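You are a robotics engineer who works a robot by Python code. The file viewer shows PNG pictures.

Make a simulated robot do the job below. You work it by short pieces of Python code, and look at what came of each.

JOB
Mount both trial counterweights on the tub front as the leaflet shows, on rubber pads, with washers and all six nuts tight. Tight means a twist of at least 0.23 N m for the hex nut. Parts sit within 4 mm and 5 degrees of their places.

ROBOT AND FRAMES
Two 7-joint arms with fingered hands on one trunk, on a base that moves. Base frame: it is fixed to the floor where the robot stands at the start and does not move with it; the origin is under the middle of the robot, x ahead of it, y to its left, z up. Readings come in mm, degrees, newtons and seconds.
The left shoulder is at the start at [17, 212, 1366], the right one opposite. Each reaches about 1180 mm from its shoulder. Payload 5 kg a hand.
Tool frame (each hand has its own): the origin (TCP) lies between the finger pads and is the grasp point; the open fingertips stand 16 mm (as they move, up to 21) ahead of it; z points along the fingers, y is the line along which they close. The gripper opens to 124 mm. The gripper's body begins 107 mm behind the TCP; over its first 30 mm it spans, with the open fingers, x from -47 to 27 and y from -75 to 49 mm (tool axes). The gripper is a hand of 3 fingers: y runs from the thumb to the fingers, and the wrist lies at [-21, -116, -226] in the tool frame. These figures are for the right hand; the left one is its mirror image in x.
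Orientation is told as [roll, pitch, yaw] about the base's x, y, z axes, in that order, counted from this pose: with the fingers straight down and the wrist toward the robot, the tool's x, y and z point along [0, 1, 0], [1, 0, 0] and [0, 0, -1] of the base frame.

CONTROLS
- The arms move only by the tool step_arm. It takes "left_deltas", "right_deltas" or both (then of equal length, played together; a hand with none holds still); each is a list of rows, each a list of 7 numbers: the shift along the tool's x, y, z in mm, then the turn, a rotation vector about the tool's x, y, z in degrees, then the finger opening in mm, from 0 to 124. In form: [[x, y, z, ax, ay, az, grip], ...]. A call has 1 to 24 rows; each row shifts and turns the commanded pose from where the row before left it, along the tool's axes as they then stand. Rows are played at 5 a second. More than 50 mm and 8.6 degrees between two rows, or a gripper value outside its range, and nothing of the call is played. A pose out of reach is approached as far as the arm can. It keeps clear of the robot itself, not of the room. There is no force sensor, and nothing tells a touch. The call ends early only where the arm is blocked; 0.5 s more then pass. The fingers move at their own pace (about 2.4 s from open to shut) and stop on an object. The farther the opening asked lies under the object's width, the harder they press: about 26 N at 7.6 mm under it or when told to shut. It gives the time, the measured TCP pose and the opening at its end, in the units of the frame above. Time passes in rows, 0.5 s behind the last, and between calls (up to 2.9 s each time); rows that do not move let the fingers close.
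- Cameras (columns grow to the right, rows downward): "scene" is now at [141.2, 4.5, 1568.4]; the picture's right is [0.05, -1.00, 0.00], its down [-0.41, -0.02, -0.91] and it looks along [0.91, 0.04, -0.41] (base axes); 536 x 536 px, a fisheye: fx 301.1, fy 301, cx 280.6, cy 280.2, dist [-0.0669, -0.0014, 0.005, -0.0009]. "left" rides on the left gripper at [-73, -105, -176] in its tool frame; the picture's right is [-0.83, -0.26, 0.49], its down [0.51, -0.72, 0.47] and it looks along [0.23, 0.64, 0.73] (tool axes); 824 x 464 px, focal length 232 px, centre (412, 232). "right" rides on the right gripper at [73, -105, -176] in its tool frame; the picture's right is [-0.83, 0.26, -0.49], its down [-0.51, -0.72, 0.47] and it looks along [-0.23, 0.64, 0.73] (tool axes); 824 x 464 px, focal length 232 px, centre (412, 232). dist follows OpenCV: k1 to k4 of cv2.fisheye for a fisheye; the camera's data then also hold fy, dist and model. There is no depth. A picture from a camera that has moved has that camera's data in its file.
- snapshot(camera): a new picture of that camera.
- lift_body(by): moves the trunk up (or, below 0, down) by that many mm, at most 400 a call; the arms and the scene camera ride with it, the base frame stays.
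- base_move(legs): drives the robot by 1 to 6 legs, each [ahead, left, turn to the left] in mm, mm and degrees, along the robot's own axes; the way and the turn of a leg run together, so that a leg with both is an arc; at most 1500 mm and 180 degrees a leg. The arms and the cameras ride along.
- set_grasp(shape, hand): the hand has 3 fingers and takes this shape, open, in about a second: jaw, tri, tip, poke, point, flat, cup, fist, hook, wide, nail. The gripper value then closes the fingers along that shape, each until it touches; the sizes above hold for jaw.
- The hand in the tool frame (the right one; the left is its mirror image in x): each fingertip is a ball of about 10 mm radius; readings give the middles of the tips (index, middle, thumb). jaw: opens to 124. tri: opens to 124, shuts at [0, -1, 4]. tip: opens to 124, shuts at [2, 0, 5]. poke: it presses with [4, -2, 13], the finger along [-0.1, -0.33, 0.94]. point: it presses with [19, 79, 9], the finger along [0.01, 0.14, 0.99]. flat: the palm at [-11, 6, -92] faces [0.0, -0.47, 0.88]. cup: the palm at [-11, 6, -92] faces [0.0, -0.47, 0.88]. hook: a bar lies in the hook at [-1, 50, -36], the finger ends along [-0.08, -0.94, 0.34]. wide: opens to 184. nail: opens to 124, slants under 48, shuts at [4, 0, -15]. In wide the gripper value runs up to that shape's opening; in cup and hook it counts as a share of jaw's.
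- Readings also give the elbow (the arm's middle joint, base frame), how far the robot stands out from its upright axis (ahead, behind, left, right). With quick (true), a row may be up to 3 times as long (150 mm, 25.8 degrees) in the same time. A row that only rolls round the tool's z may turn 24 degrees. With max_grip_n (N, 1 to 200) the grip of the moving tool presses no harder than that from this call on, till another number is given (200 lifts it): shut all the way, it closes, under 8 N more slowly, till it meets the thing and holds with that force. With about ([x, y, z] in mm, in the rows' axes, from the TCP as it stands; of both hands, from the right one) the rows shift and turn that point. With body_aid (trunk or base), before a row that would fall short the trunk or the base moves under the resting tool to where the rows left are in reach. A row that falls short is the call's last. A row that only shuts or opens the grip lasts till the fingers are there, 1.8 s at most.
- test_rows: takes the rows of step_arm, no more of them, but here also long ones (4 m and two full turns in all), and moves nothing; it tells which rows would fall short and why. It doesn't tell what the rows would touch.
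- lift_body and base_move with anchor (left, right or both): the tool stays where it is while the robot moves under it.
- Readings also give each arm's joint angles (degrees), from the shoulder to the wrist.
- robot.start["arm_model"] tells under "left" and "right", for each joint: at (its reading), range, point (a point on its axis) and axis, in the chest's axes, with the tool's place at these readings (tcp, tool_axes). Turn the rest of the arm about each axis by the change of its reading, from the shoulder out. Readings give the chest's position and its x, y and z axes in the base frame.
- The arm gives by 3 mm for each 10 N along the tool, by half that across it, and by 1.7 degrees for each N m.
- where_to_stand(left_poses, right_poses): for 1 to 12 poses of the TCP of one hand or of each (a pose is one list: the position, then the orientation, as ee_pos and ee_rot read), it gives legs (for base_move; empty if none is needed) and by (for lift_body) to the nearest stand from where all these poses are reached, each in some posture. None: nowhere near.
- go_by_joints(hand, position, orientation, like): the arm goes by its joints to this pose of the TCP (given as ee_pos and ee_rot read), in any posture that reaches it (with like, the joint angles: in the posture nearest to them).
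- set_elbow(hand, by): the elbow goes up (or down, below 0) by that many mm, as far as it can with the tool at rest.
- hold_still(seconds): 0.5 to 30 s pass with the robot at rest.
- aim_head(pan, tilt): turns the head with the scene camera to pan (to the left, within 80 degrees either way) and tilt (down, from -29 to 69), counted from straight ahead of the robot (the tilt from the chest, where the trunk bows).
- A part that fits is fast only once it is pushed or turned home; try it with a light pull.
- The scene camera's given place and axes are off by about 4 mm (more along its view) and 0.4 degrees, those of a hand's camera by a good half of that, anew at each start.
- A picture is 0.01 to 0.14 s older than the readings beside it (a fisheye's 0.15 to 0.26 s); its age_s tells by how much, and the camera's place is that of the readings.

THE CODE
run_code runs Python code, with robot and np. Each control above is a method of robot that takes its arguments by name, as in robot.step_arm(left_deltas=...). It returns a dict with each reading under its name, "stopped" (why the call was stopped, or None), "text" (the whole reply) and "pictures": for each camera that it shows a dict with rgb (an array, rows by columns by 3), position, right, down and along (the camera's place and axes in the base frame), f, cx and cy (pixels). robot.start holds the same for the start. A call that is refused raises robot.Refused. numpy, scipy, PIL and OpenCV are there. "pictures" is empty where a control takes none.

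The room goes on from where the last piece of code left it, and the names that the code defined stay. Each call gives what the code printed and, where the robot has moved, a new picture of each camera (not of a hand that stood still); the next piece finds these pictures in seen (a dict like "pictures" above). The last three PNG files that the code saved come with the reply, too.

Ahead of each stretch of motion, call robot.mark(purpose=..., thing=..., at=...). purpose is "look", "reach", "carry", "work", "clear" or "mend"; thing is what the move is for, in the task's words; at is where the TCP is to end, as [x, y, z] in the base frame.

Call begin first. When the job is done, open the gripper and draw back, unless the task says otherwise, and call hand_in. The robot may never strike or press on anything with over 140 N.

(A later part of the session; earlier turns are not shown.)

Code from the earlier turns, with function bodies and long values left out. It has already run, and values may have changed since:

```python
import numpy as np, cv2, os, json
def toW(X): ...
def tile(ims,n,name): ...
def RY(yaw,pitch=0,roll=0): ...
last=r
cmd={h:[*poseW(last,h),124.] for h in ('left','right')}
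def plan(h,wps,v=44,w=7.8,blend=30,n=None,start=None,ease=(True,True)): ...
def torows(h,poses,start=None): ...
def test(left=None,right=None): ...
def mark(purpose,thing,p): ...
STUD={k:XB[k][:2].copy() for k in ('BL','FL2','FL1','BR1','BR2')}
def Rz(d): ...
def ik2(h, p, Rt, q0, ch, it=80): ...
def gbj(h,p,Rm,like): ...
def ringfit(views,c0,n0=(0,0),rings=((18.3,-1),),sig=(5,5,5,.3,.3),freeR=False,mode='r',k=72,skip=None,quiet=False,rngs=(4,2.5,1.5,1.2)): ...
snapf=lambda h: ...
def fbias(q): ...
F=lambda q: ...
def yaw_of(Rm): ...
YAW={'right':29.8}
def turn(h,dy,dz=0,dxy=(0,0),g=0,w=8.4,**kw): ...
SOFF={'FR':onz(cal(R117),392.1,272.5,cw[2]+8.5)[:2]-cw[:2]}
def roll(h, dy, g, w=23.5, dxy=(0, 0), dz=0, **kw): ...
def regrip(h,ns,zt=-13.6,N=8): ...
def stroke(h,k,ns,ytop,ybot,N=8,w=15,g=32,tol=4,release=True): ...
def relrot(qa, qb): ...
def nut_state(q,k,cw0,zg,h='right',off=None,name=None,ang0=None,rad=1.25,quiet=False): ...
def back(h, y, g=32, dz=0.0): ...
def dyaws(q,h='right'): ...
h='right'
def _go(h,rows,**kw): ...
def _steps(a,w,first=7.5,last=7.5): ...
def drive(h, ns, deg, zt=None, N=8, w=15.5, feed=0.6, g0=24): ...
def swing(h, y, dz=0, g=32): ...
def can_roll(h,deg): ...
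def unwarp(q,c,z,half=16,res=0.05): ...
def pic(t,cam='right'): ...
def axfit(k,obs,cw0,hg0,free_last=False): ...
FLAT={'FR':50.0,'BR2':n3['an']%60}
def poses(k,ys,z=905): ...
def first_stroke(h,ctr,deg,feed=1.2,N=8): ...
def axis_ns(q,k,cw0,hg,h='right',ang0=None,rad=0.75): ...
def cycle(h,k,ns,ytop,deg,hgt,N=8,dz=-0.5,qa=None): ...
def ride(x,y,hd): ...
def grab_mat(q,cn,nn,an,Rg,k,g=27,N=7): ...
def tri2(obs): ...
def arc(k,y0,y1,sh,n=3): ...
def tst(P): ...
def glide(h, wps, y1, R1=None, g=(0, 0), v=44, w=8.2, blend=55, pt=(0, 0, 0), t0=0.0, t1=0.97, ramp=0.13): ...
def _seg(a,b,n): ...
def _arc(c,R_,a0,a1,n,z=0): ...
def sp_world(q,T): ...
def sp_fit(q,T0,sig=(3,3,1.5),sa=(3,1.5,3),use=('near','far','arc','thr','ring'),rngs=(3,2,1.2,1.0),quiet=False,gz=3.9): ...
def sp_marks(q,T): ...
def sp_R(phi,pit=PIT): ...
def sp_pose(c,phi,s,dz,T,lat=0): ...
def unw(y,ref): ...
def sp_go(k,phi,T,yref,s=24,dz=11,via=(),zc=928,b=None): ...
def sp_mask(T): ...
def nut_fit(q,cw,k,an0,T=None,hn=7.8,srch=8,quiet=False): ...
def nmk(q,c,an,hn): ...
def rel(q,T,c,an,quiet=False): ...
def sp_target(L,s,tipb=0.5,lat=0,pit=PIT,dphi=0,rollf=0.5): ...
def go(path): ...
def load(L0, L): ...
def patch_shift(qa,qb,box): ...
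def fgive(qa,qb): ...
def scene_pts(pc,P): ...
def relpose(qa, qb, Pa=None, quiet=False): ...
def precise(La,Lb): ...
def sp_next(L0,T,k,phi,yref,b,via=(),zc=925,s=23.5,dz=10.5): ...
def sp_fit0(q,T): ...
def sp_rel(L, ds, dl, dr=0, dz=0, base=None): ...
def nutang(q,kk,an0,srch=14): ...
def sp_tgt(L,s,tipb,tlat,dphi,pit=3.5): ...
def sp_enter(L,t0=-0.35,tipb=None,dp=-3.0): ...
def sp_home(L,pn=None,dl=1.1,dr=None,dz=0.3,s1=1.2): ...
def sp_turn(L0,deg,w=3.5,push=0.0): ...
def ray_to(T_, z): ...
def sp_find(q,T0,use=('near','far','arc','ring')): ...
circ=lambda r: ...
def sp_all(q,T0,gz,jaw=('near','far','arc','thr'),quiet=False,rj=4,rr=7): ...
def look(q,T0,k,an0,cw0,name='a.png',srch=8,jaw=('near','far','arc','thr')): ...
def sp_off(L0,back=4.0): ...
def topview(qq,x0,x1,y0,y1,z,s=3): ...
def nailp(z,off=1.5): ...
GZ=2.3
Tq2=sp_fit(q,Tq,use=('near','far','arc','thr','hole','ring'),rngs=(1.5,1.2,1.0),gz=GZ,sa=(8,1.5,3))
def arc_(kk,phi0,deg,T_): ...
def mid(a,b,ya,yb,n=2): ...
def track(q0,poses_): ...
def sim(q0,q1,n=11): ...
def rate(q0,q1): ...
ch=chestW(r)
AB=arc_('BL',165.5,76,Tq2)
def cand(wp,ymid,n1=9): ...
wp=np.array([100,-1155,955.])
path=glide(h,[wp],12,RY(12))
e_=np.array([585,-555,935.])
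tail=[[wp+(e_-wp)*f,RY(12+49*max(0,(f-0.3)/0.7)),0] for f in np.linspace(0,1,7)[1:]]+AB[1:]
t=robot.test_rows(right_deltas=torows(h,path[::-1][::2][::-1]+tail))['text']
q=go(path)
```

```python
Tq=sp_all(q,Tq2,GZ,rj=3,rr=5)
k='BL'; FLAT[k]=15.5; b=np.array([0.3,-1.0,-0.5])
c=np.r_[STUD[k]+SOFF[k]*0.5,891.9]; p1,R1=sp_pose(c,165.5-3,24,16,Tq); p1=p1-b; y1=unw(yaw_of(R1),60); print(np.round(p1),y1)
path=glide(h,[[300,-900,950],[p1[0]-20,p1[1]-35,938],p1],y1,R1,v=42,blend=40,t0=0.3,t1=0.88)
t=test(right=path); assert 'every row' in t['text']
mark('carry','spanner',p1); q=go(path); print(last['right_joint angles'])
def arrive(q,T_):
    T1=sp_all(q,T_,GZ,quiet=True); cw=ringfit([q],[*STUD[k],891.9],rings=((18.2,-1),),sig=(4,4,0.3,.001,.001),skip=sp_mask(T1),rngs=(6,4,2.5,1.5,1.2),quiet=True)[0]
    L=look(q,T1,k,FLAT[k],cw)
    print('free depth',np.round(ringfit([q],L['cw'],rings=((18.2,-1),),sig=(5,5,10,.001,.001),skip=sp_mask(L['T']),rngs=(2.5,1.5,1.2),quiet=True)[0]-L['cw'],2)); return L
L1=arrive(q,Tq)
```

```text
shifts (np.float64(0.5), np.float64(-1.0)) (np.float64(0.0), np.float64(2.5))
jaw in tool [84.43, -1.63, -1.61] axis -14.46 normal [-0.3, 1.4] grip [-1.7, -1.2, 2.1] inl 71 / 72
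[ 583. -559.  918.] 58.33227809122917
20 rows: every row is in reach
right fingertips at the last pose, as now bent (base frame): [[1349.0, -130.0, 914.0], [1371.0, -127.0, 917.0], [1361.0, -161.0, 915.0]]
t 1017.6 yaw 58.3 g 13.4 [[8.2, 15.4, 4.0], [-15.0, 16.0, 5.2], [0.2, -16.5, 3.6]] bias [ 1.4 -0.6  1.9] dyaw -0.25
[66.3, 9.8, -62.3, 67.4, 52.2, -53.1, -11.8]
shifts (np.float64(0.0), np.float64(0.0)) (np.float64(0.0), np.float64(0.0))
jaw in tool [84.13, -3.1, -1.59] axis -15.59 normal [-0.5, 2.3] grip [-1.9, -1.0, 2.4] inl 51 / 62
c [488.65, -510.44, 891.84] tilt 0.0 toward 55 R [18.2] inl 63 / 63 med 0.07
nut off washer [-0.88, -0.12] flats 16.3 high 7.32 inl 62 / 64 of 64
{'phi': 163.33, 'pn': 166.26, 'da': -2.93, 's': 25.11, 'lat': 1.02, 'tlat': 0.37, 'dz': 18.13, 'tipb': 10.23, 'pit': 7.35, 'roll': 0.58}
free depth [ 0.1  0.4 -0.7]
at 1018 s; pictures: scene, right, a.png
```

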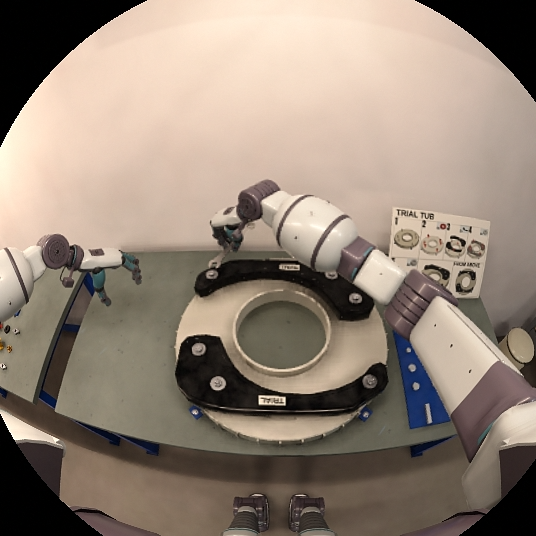

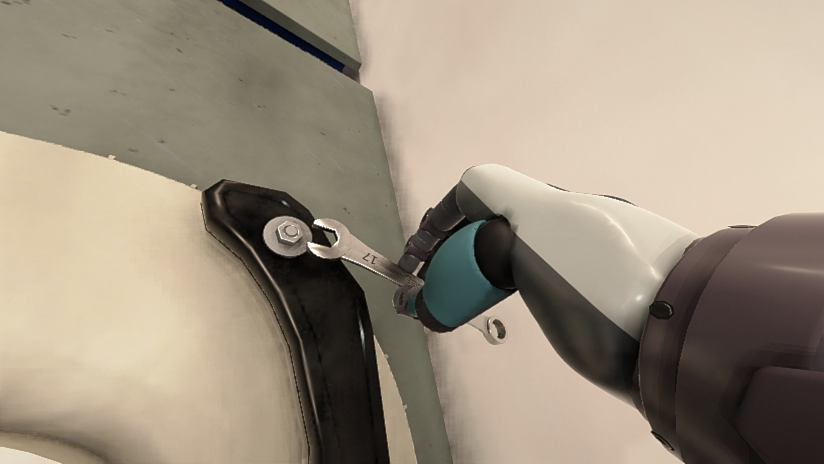

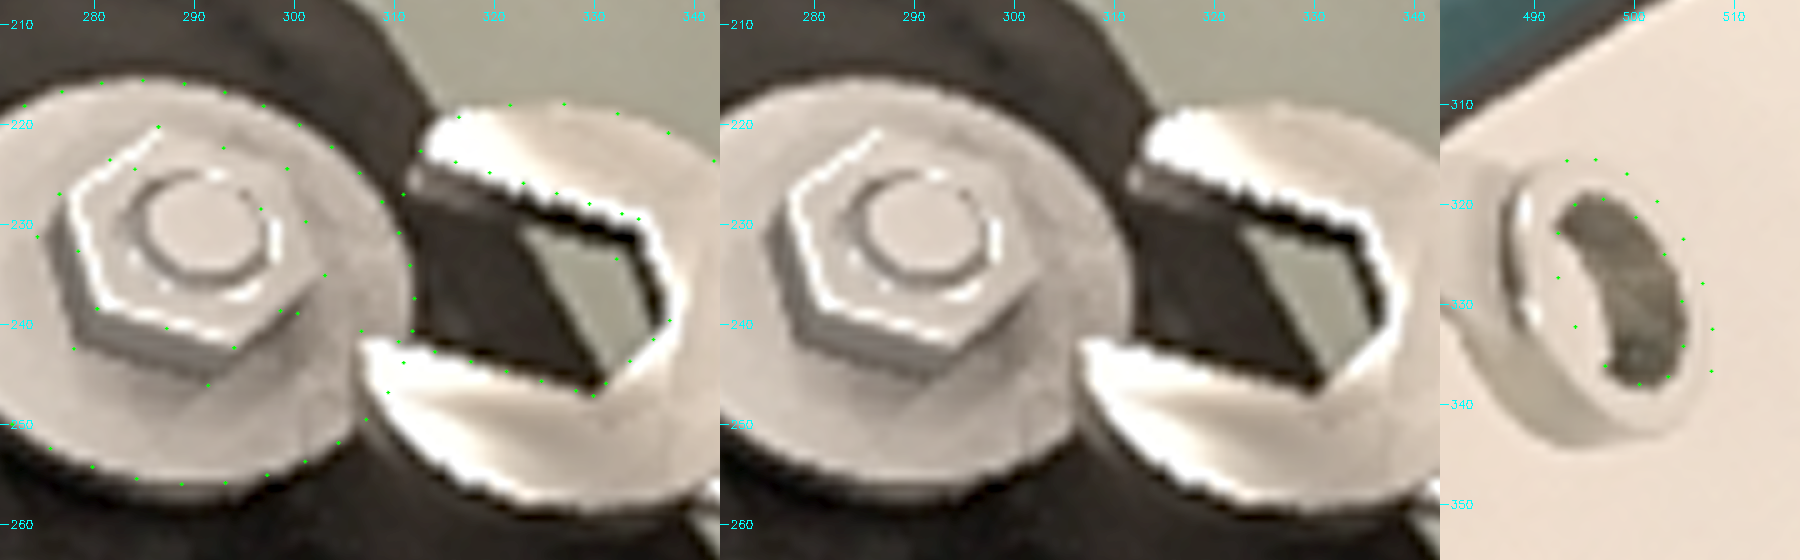

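```python
print(np.round(toW(np.array(last['right_elbow']))))
tg=sp_tgt(L1,21.0,1.2,0.6,-3,pit=7.5); mark('work','hex nut',tg[0])
q=go(plan(h,[tuple(tg)],n=3))
L2=look(q,L1['T'],k,L1['an'],np.r_[L1['cw'][:2],891.7+0.5*(fbias(q)-fbias(L1['q']))[2]])
print('free depth',np.round(ringfit([q],L2['cw'],rings=((18.2,-1),),sig=(5,5,10,.001,.001),skip=sp_mask(L2['T']),rngs=(2.5,1.5,1.2),quiet=True)[0]-L2['cw'],2))
```

```text
[ 194. -978. 1128.]
t 1018.6 yaw 58.3 g 13.4 [[7.1, 16.3, 3.8], [-15.0, 16.0, 5.2], [0.2, -16.5, 3.6]] bias [ 0.7 -2.2  1.2] dyaw -0.33
shifts (np.float64(0.5), np.float64(-0.5)) (np.float64(-0.5), np.float64(0.0))
jaw in tool [84.36, -3.07, -2.41] axis -15.49 normal [-1.0, 2.3] grip [-1.7, -1.2, 2.3] inl 53 / 62
c [488.64, -509.63, 891.38] tilt 0.0 toward 89 R [18.2] inl 54 / 54 med 0.07
nut off washer [-0.77, -0.2] flats 15.8 high 7.46 inl 57 / 57 of 57
{'phi': 163.11, 'pn': 165.82, 'da': -2.71, 's': 20.47, 'lat': 3.37, 'tlat': 2.76, 'dz': 9.78, 'tipb': 1.95, 'pit': 7.02, 'roll': 0.21}
free depth [ 0.1  0.2 -0.4]
at 1019 s; pictures: scene, right, a.png
```

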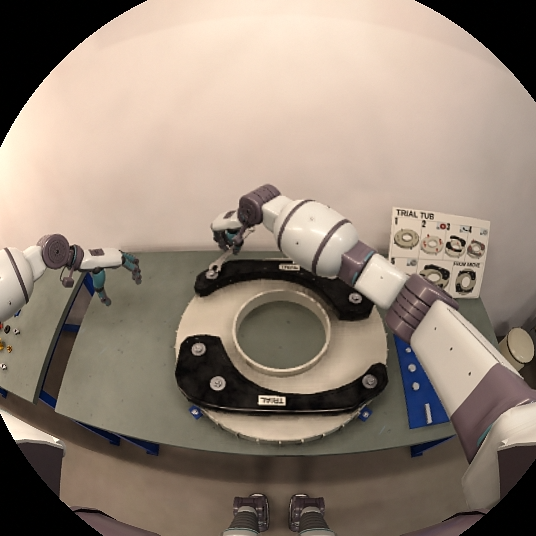

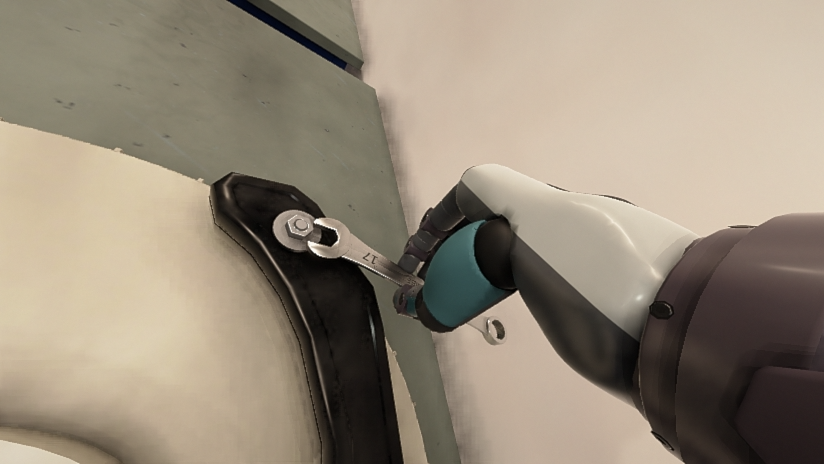

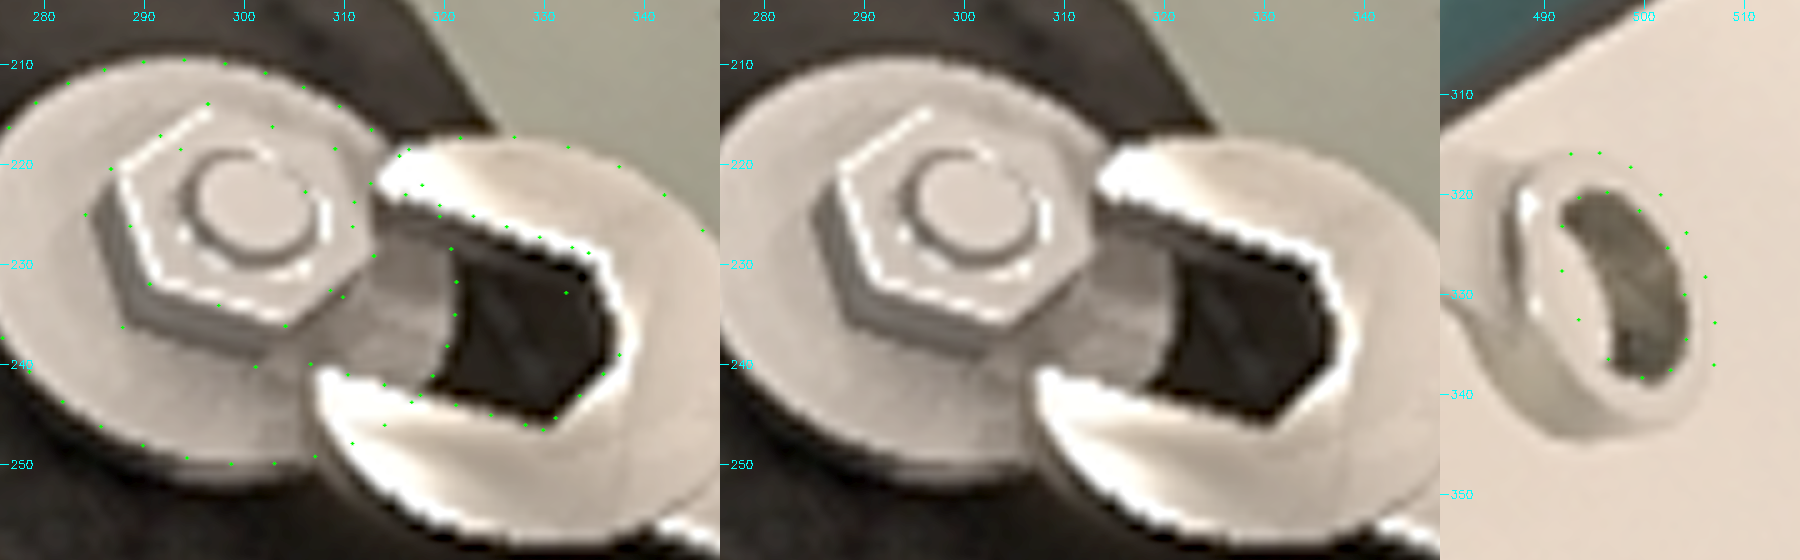

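```python
q=go(sp_enter(L2,t0=0.3,tipb=2.1,dp=-2.7))
L3=look(q,L2['T'],k,L2['an'],L2['cw'],srch=2)
```

```text
t 1020.0 yaw 58.9 g 13.4 [[8.2, 14.7, 4.1], [-15.0, 16.0, 5.2], [0.2, -16.5, 3.6]] bias [ 1.8 -1.9  0.4] dyaw -0.36
shifts (np.float64(0.0), np.float64(1.5)) (np.float64(-1.0), np.float64(-2.0))
jaw in tool [84.05, -5.27, -3.76] axis -16.86 normal [-1.7, 1.8] grip [-1.9, -1.3, 2.1] inl 55 / 64
c [488.64, -509.06, 891.38] tilt 0.0 toward -180 R [18.2] inl 49 / 49 med 0.06
nut off washer [-0.78, -0.22] flats 16.4 high 7.58 inl 49 / 50 of 50
{'phi': 165.05, 'pn': 166.38, 'da': -1.33, 's': 15.0, 'lat': 1.75, 'tlat': 1.46, 'dz': 10.29, 'tipb': 2.59, 'pit': 6.37, 'roll': -0.13}
at 1020 s; pictures: scene, right, a.png
```

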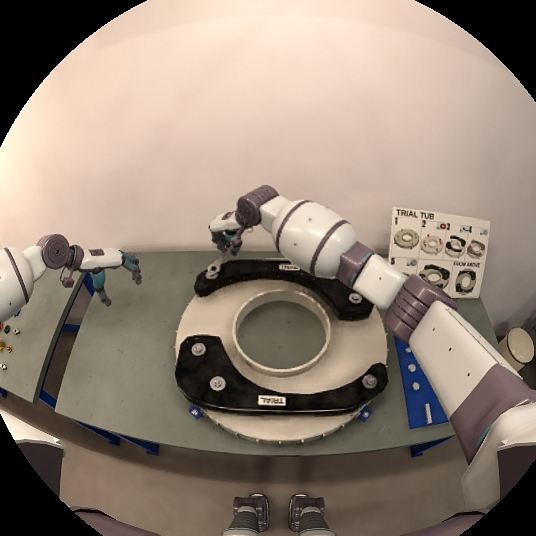

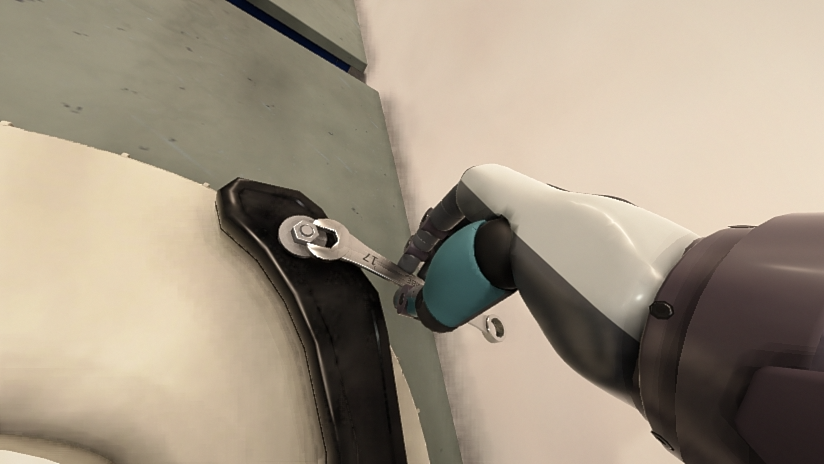

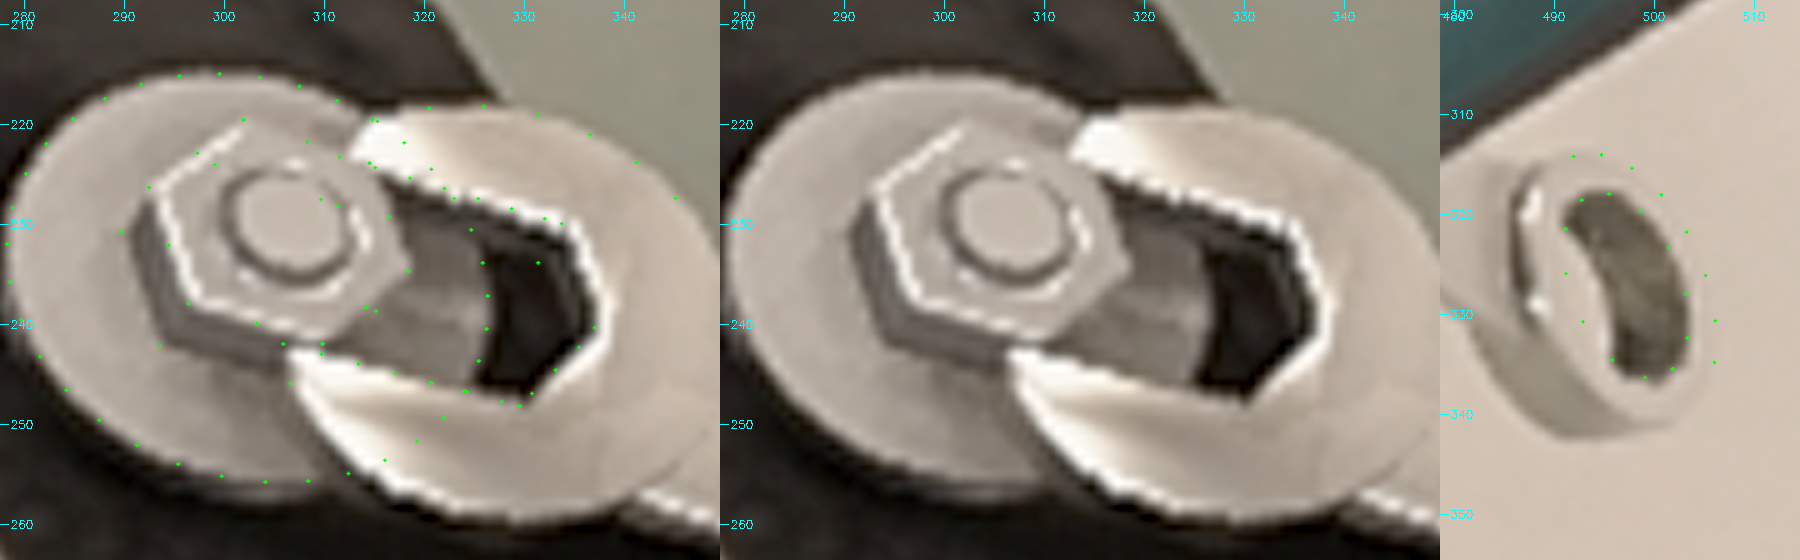

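```python
q=go(sp_home(L3,pn=166.0,dl=1.7,dr=1.2,dz=1.3,s1=1.8))
L4=look(q,L3['T'],k,L2['an'],L2['cw'],srch=2,jaw=('near','far','arc'))
```

```text
t 1021.3 yaw 60.1 g 14.6 [[8.2, 14.7, 4.1], [-14.3, 14.8, 3.9], [-0.1, -16.6, 2.3]] bias [ 2.9 -2.8  1.8] dyaw -0.26
shifts (np.float64(0.5), np.float64(0.0)) (np.float64(2.5), np.float64(2.0))
jaw in tool [84.44, -3.41, -0.77] axis -15.38 normal [0.2, 1.1] grip [-1.7, -1.6, 2.1] inl 54 / 57
c [489.55, -509.6, 891.38] tilt 0.0 toward -69 R [18.2] inl 23 / 23 med 0.06
nut off washer [-0.82, -0.44] flats 13.3 high 7.65 inl 20 / 20 of 20
{'phi': 164.77, 'pn': 163.29, 'da': 1.48, 's': 2.6, 'lat': 1.17, 'tlat': 1.5, 'dz': 10.36, 'tipb': 2.26, 'pit': 8.31, 'roll': -0.9}
at 1021 s; pictures: scene, right, a.png
```

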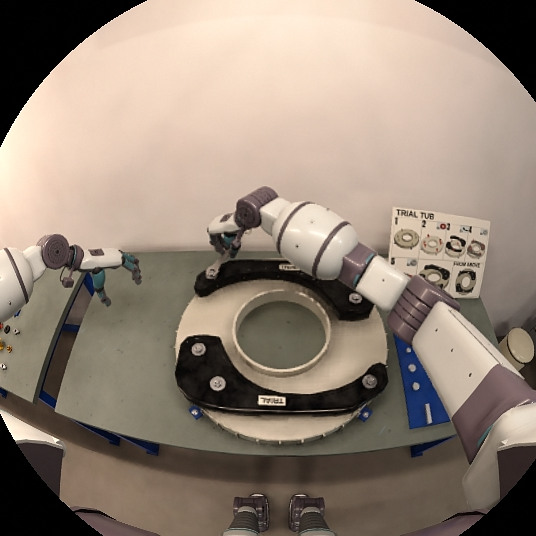

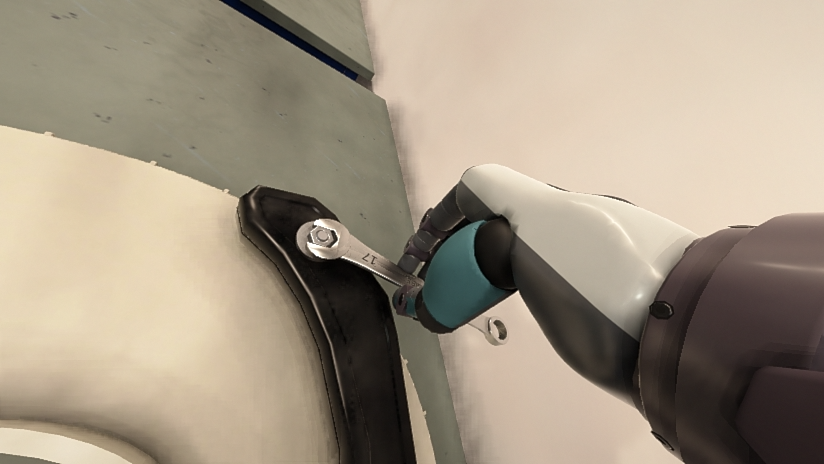

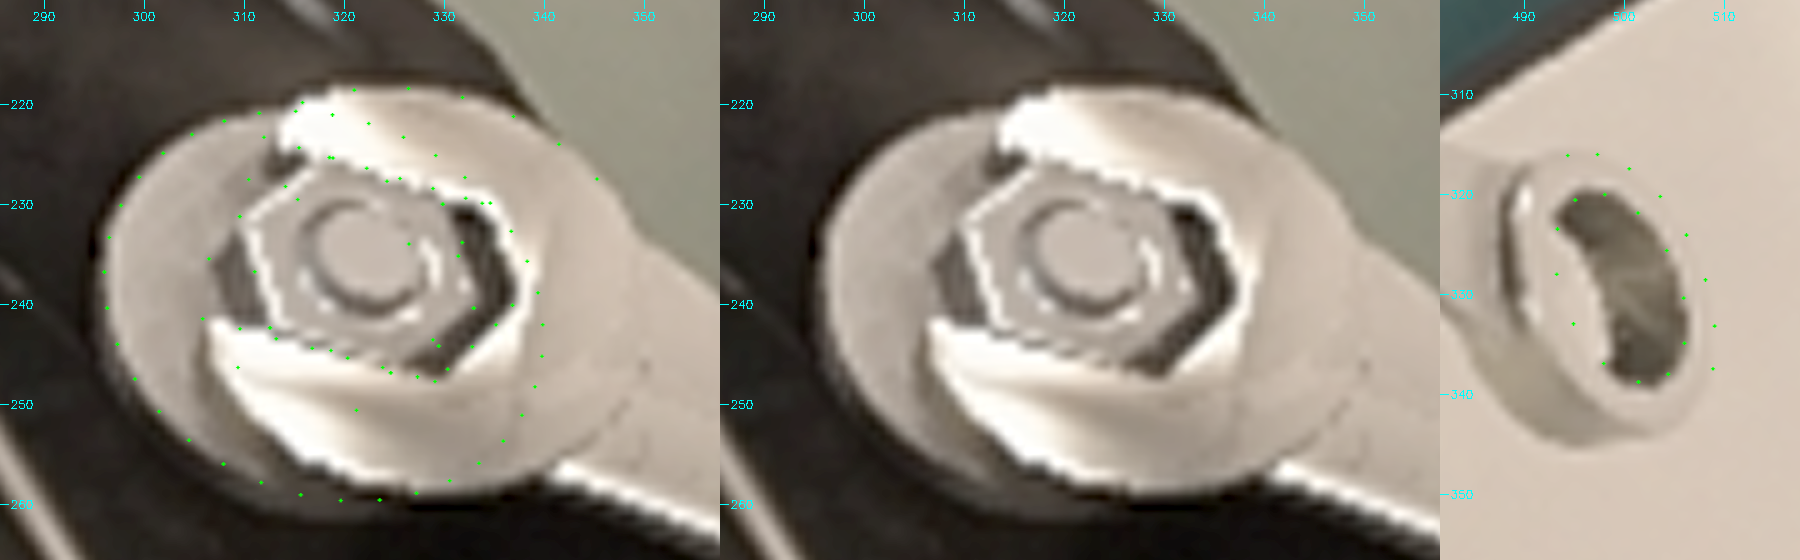

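```python
def sp_turn2(L0,deg,w=4.2,push=0.0,dz=-0.8,bias_=None):
    ax=L0['c']-(fbias(L0['q']) if bias_ is None else bias_); p0,R_0=cmd[h][0],cmd[h][1]; n=int(np.ceil(abs(deg)/w))+1; u=Rz(L0['pn'])[:,0]
    wt=np.ones(n); wt[0]=.55; wt[-1]=.45
    return [[ax+Rz(-deg*f)@(p0+u*push*min(1,f*4)-ax)+[0,0,dz*f],Rz(-deg*f)@R_0,0] for f in np.cumsum(wt)/wt.sum()]
P=sp_turn2(L4,78,bias_=np.array([2.3,-2.2,1.5])); t=test(right=P); assert 'every row' in t['text']
mark('work','hex nut',P[-1][0]); q=go(P)
L6=look(q,L4['T'],k,15.8-74,L2['cw'],srch=4,jaw=('near','far','arc')); load(L4,L6)
```

```text
20 rows: every row is in reach
right fingertips at the last pose, as now bent (base frame): [[1299.0, -234.0, 907.0], [1308.0, -256.0, 910.0], [1273.0, -254.0, 907.0]]
t 1025.7 yaw -17.9 g 13.6 [[8.2, 14.7, 4.1], [-15.8, 16.0, 4.3], [0.1, -16.0, 2.2]] bias [ 1.8 -2.6  1.6] dyaw -0.23
shifts (np.float64(0.5), np.float64(1.5)) (np.float64(-0.5), np.float64(-3.0))
jaw in tool [83.68, -4.26, -1.65] axis -16.69 normal [-0.4, 1.5] grip [-2.3, -0.5, 2.2] inl 65 / 73
c [488.44, -509.58, 891.38] tilt 0.0 toward -169 R [18.2] inl 26 / 26 med 0.07
nut off washer [-1.5, -0.17] flats 56.7 high 7.69 inl 17 / 17 of 17
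{'phi': 88.15, 'pn': 86.68, 'da': 1.47, 's': 2.77, 'lat': 0.55, 'tlat': 0.88, 'dz': 10.73, 'tipb': 2.83, 'pit': 7.34, 'roll': -0.57}
commanded 78.0 spanner turned 76.6 | hand give (tool) [-0.1 -1.1  0.1] yaw give 0.03 | washer moved in tool [ 0.3 -1.  -0.7] | jaw moved in tool [-0.8 -0.8 -0.9]
at 1026 s; pictures: scene, right, a.png
```

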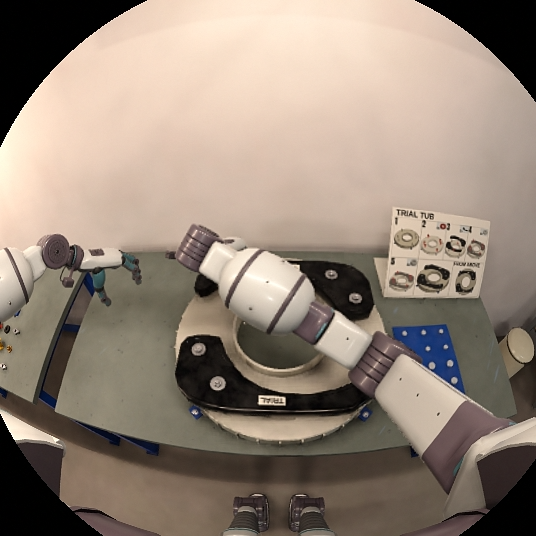

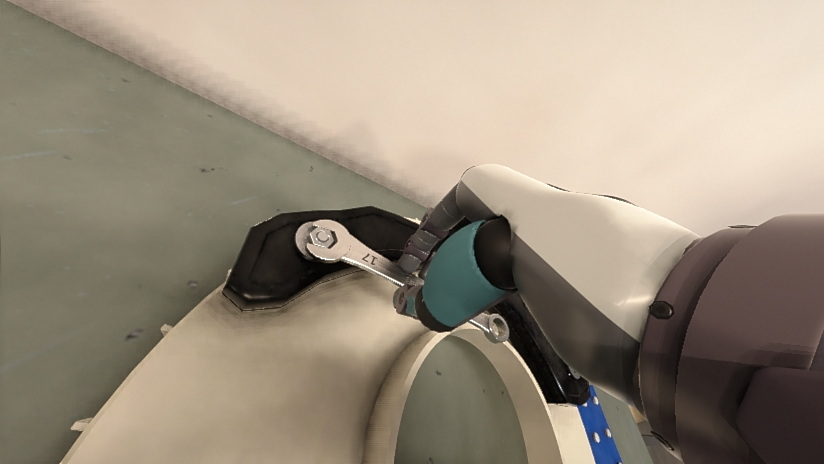

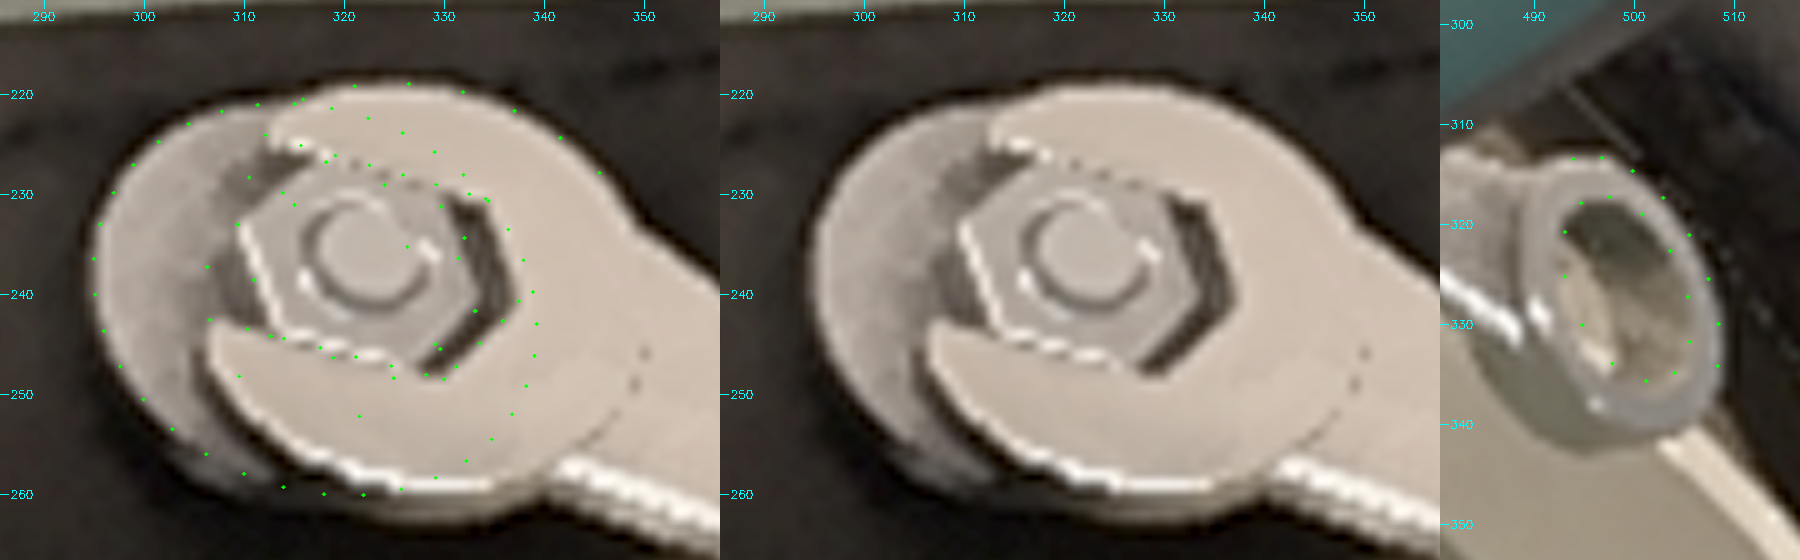

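```python
DONE_BL=(L4,L6)
P=sp_turn(L6,-3.0,w=2.0); mark('clear','hex nut',P[-1][0]); qU=go(P)
TU=sp_all(qU,L6['T'],GZ,jaw=('near','far','arc'))
def sp_off(L0,back=0):
    P=[cmd[h][0],cmd[h][1],0]; T_=L0['T']; u=P[1]@T_[1][:,0]; u[2]=0; u/=np.linalg.norm(u)
    return [[P[0]-u*3,P[1],0],[P[0]-u*9+[0,0,.2],P[1],0],[P[0]-u*16+[0,0,.8],P[1],0],[P[0]-u*21+[0,0,6],P[1],0]]
assert last['right_grip_width']>12
Lprev=dict(L6); Lprev['T']=TU; k='FL2'; print(FLAT[k],SOFF[k])
q=sp_next(Lprev,TU,k,212.5-3,100,np.array([0.8,-1.5,0.3]),s=24.0,dz=14.5,zc=928)
print(last['right_joint angles']); L1=arrive(q,TU)
```

```text
t 1026.6 yaw -14.9 g 13.5 [[8.2, 14.7, 4.1], [-15.8, 16.0, 4.3], [0.7, -15.7, 3.1]] bias [ 2.3 -1.4  1.1] dyaw -0.23
shifts (np.float64(0.5), np.float64(0.0)) (np.float64(-1.5), np.float64(1.0))
jaw in tool [83.96, -4.39, -2.51] axis -16.45 normal [-0.9, 1.2] grip [-2.0, -1.0, 2.1] inl 60 / 75
2.5 [-0.5 -0.2]
26 rows: every row is in reach
right fingertips at the last pose, as now bent (base frame): [[1103.0, -242.0, 912.0], [1116.0, -222.0, 916.0], [1132.0, -255.0, 912.0]]
least height over other nuts 99
t 1032.7 yaw 103.3 g 13.2 bias [ 2.6 -1.6  0.7]
[64.2, 14.3, -73.3, 90.5, 73.6, -58.2, -39.9]
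shifts (np.float64(1.5), np.float64(-0.5)) (np.float64(0.0), np.float64(0.0))
jaw in tool [83.38, -4.6, -3.07] axis -16.33 normal [-1.5, 2.7] grip [-2.6, -1.5, 2.5] inl 64 / 82
c [234.99, -515.78, 891.96] tilt 0.0 toward -66 R [18.2] inl 66 / 66 med 0.06
nut off washer [-0.82, -0.13] flats 60.0 high 7.85 inl 67 / 71 of 72
{'phi': -150.89, 'pn': -150.01, 'da': -0.88, 's': 28.2, 'lat': 1.16, 'tlat': 0.96, 'dz': 14.9, 'tipb': 7.08, 'pit': 7.01, 'roll': 1.09}
free depth [ 0.1 -0.3  0.6]
at 1033 s; pictures: scene, right, a.png
```

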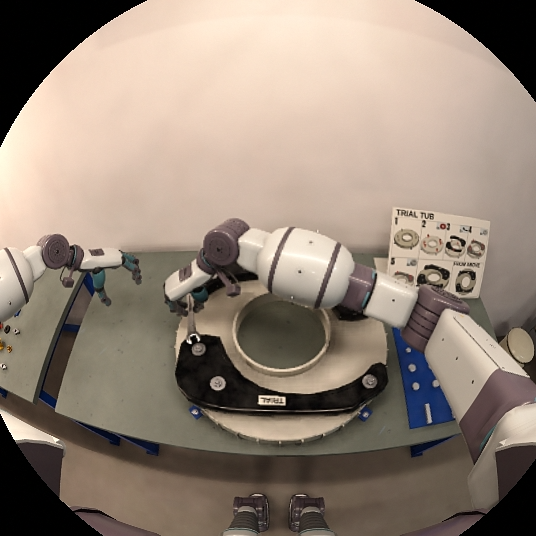

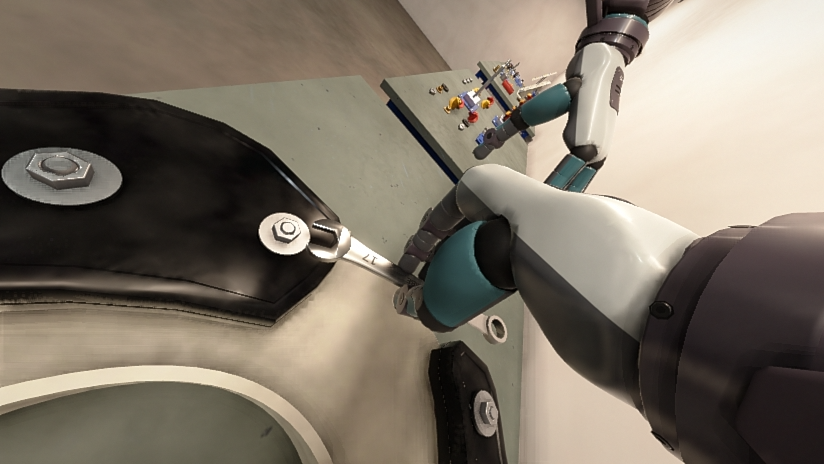

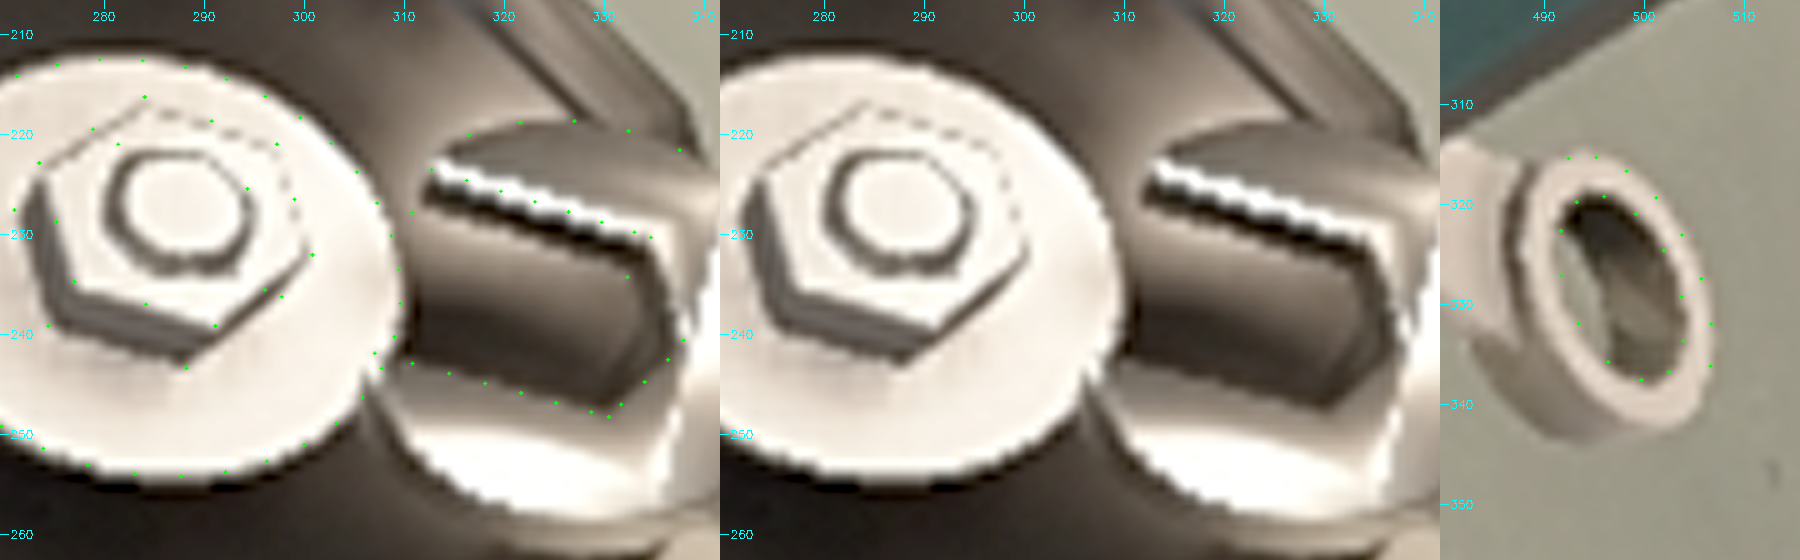

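```python
im=nutang(q,'BL',0,srch=14); tile([im],1,'b.png')
tg=sp_tgt(L1,21.5,3.0,1.8,-3,pit=7.5); mark('work','hex nut',tg[0])
q=go(plan(h,[tuple(tg)],n=3))
L2=look(q,L1['T'],k,L1['an'],np.r_[L1['cw'][:2],891.9+0.5*(fbias(q)-fbias(L1['q']))[2]])
print('free depth',np.round(ringfit([q],L2['cw'],rings=((18.2,-1),),sig=(5,5,10,.001,.001),skip=sp_mask(L2['T']),rngs=(2.5,1.5,1.2),quiet=True)[0]-L2['cw'],2))
```

```text
nut off washer [-0.96, -0.26] flats 0.1 high 7.86 inl 61 / 64 of 64
t 1033.8 yaw 101.3 g 13.2 [[8.2, 14.7, 4.1], [-15.5, 16.2, 4.9], [0.5, -16.6, 2.8]] bias [3.4 0.2 0.5] dyaw -0.28
shifts (np.float64(0.0), np.float64(-1.5)) (np.float64(-0.5), np.float64(0.0))
jaw in tool [83.53, -4.56, -2.97] axis -16.31 normal [-1.5, 2.2] grip [-2.4, -1.4, 2.6] inl 67 / 82
c [236.31, -513.62, 891.8] tilt 0.0 toward -57 R [18.2] inl 54 / 54 med 0.05
nut off washer [-0.89, -0.12] flats 0.0 high 7.82 inl 53 / 58 of 59
{'phi': -153.05, 'pn': -149.97, 'da': -3.08, 's': 20.76, 'lat': 2.48, 'tlat': 1.79, 'dz': 11.01, 'tipb': 3.11, 'pit': 7.37, 'roll': 0.23}
free depth [ 0.1 -0.4  0.8]
at 1034 s; pictures: scene, right, b.png, a.png
```

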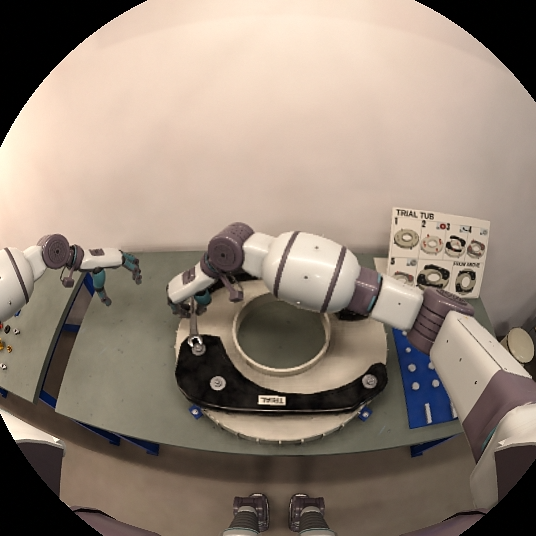

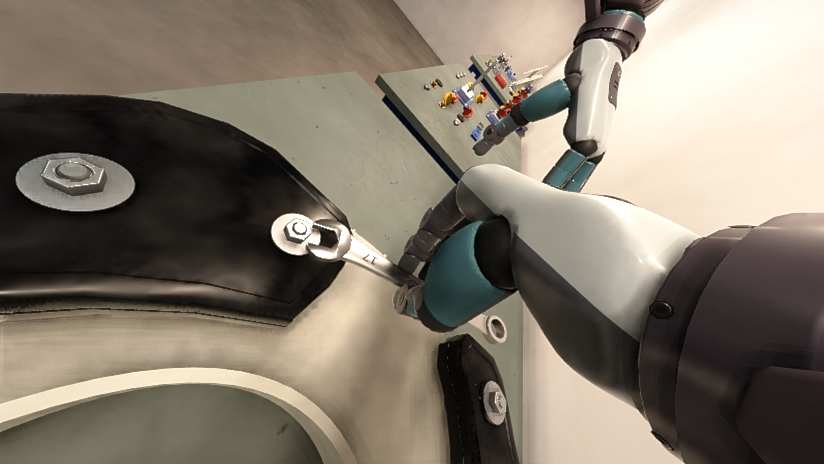

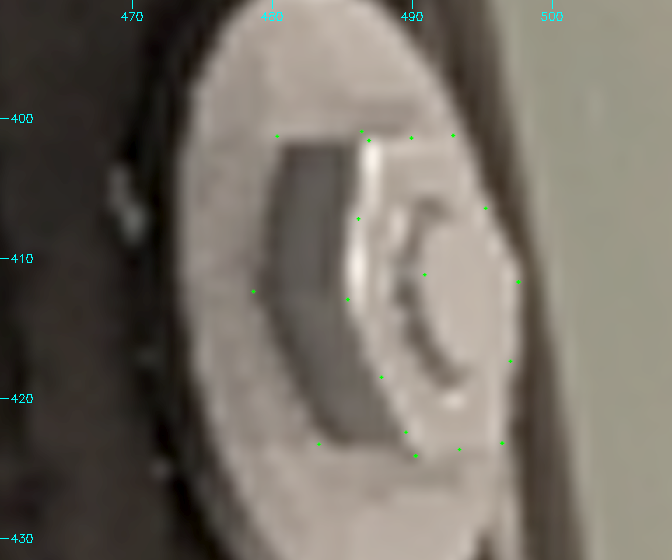

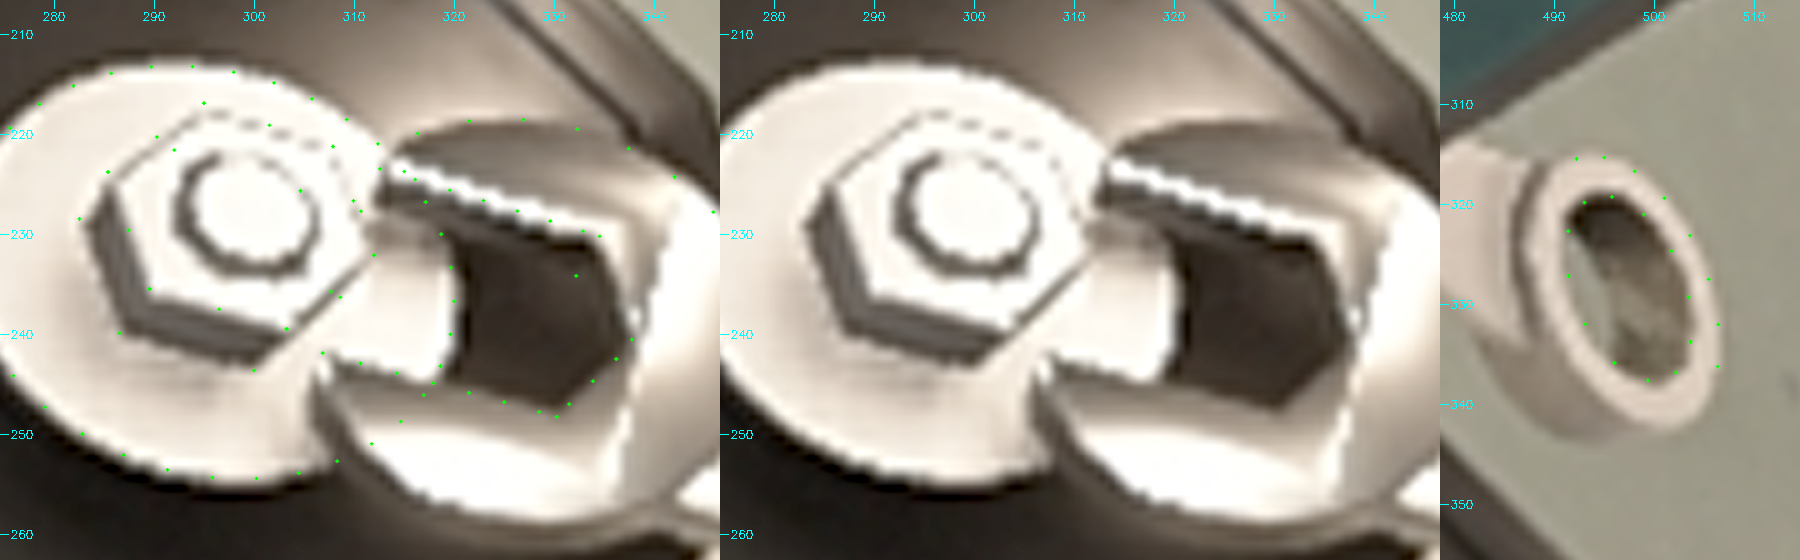

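```python
q=go(sp_enter(L2,t0=1.1,tipb=2.7,dp=-2.8))
L3=look(q,L2['T'],k,L2['an'],L2['cw'],srch=2)
```

```text
t 1035.3 yaw 102.1 g 12.9 [[8.2, 14.7, 4.1], [-15.5, 16.2, 4.9], [-0.5, -16.4, 2.9]] bias [ 2.4 -1.2 -0.7] dyaw -0.02
shifts (np.float64(-1.0), np.float64(1.5)) (np.float64(-0.5), np.float64(-2.0))
jaw in tool [83.07, -6.63, -3.78] axis -17.71 normal [-2.0, 2.5] grip [-2.7, -1.4, 2.6] inl 69 / 82
c [235.62, -515.93, 891.8] tilt 0.0 toward 54 R [18.2] inl 48 / 48 med 0.07
nut off washer [-0.7, -0.1] flats 59.5 high 7.67 inl 40 / 46 of 46
{'phi': -150.52, 'pn': -150.51, 'da': -0.01, 's': 14.02, 'lat': 1.53, 'tlat': 1.53, 'dz': 9.93, 'tipb': 2.13, 'pit': 6.9, 'roll': 0.54}
at 1035 s; pictures: scene, right, a.png
```

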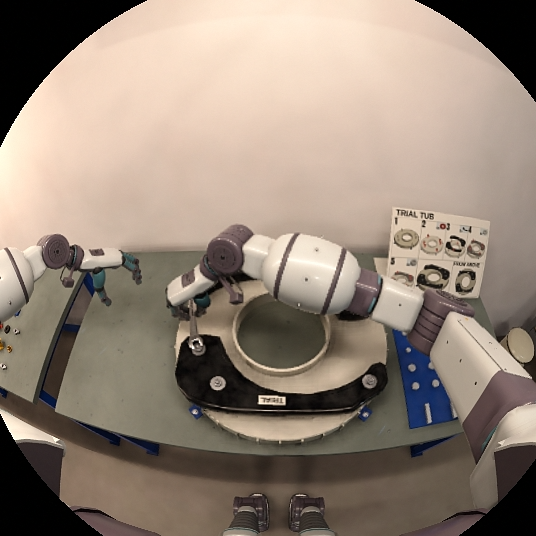

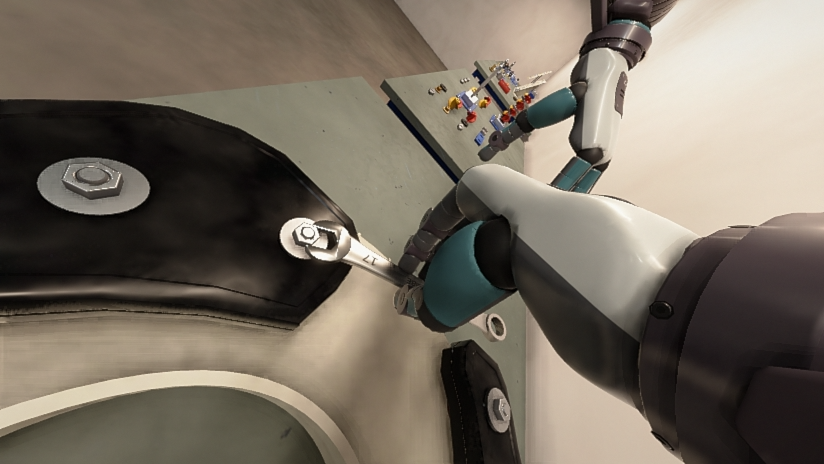

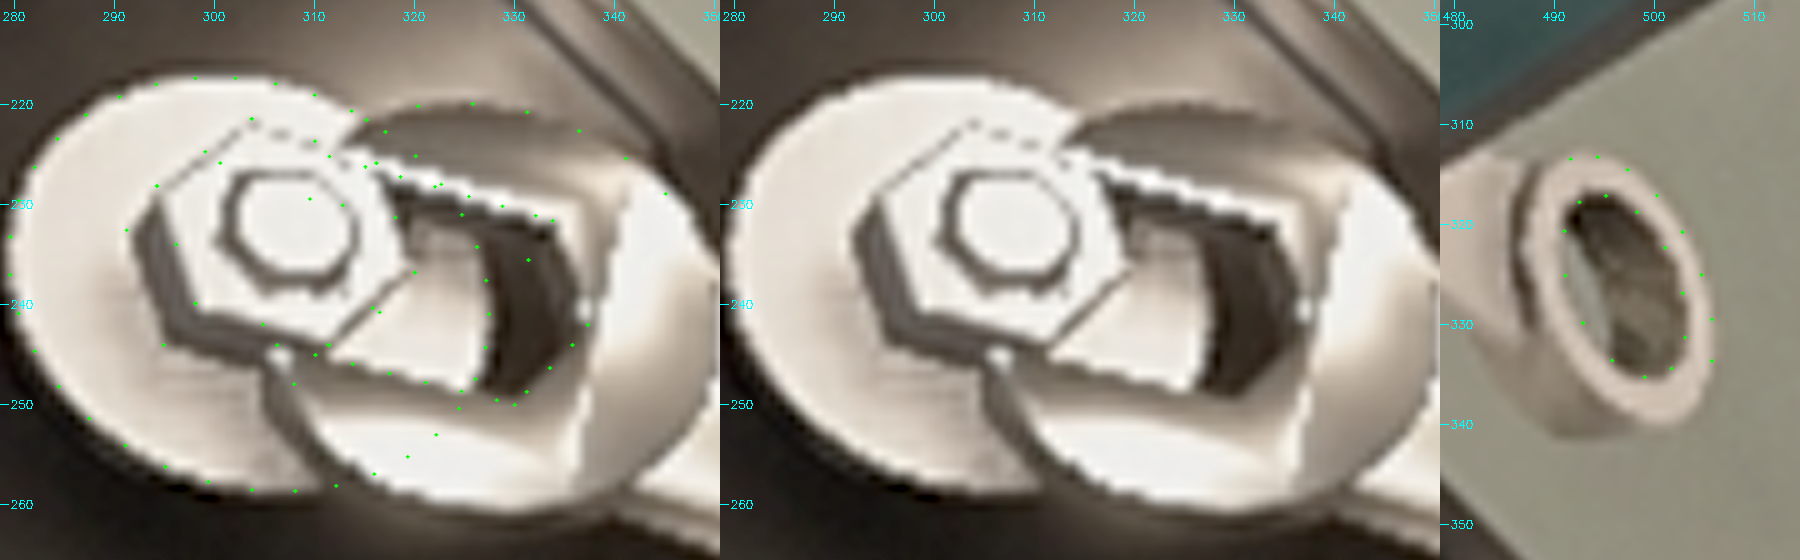

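```python
q=go(sp_home(L3,pn=-150.2,dl=1.8,dr=1.3,dz=0.8,s1=1.8))
L4=look(q,L3['T'],k,L2['an'],L2['cw'],srch=2,jaw=('near','far','arc'))
```

```text
t 1036.6 yaw 103.4 g 12.9 [[8.2, 14.7, 4.1], [-15.5, 16.2, 4.9], [0.3, -16.8, 2.9]] bias [ 3.1 -0.7  0.5] dyaw -0.49
shifts (np.float64(3.0), np.float64(-1.0)) (np.float64(0.5), np.float64(1.5))
jaw in tool [82.87, -5.53, -3.86] axis -16.93 normal [-1.9, 3.1] grip [-3.0, -1.5, 2.3] inl 56 / 75
c [235.91, -514.95, 891.8] tilt 0.0 toward -87 R [18.2] inl 26 / 26 med 0.04
nut off washer [-1.09, 0.04] flats 57.0 high 7.72 inl 18 / 19 of 19
{'phi': -150.48, 'pn': -153.02, 'da': 2.54, 's': 2.97, 'lat': 2.32, 'tlat': 2.89, 'dz': 12.08, 'tipb': 4.26, 'pit': 6.94, 'roll': 0.99}
at 1037 s; pictures: scene, right, a.png
```

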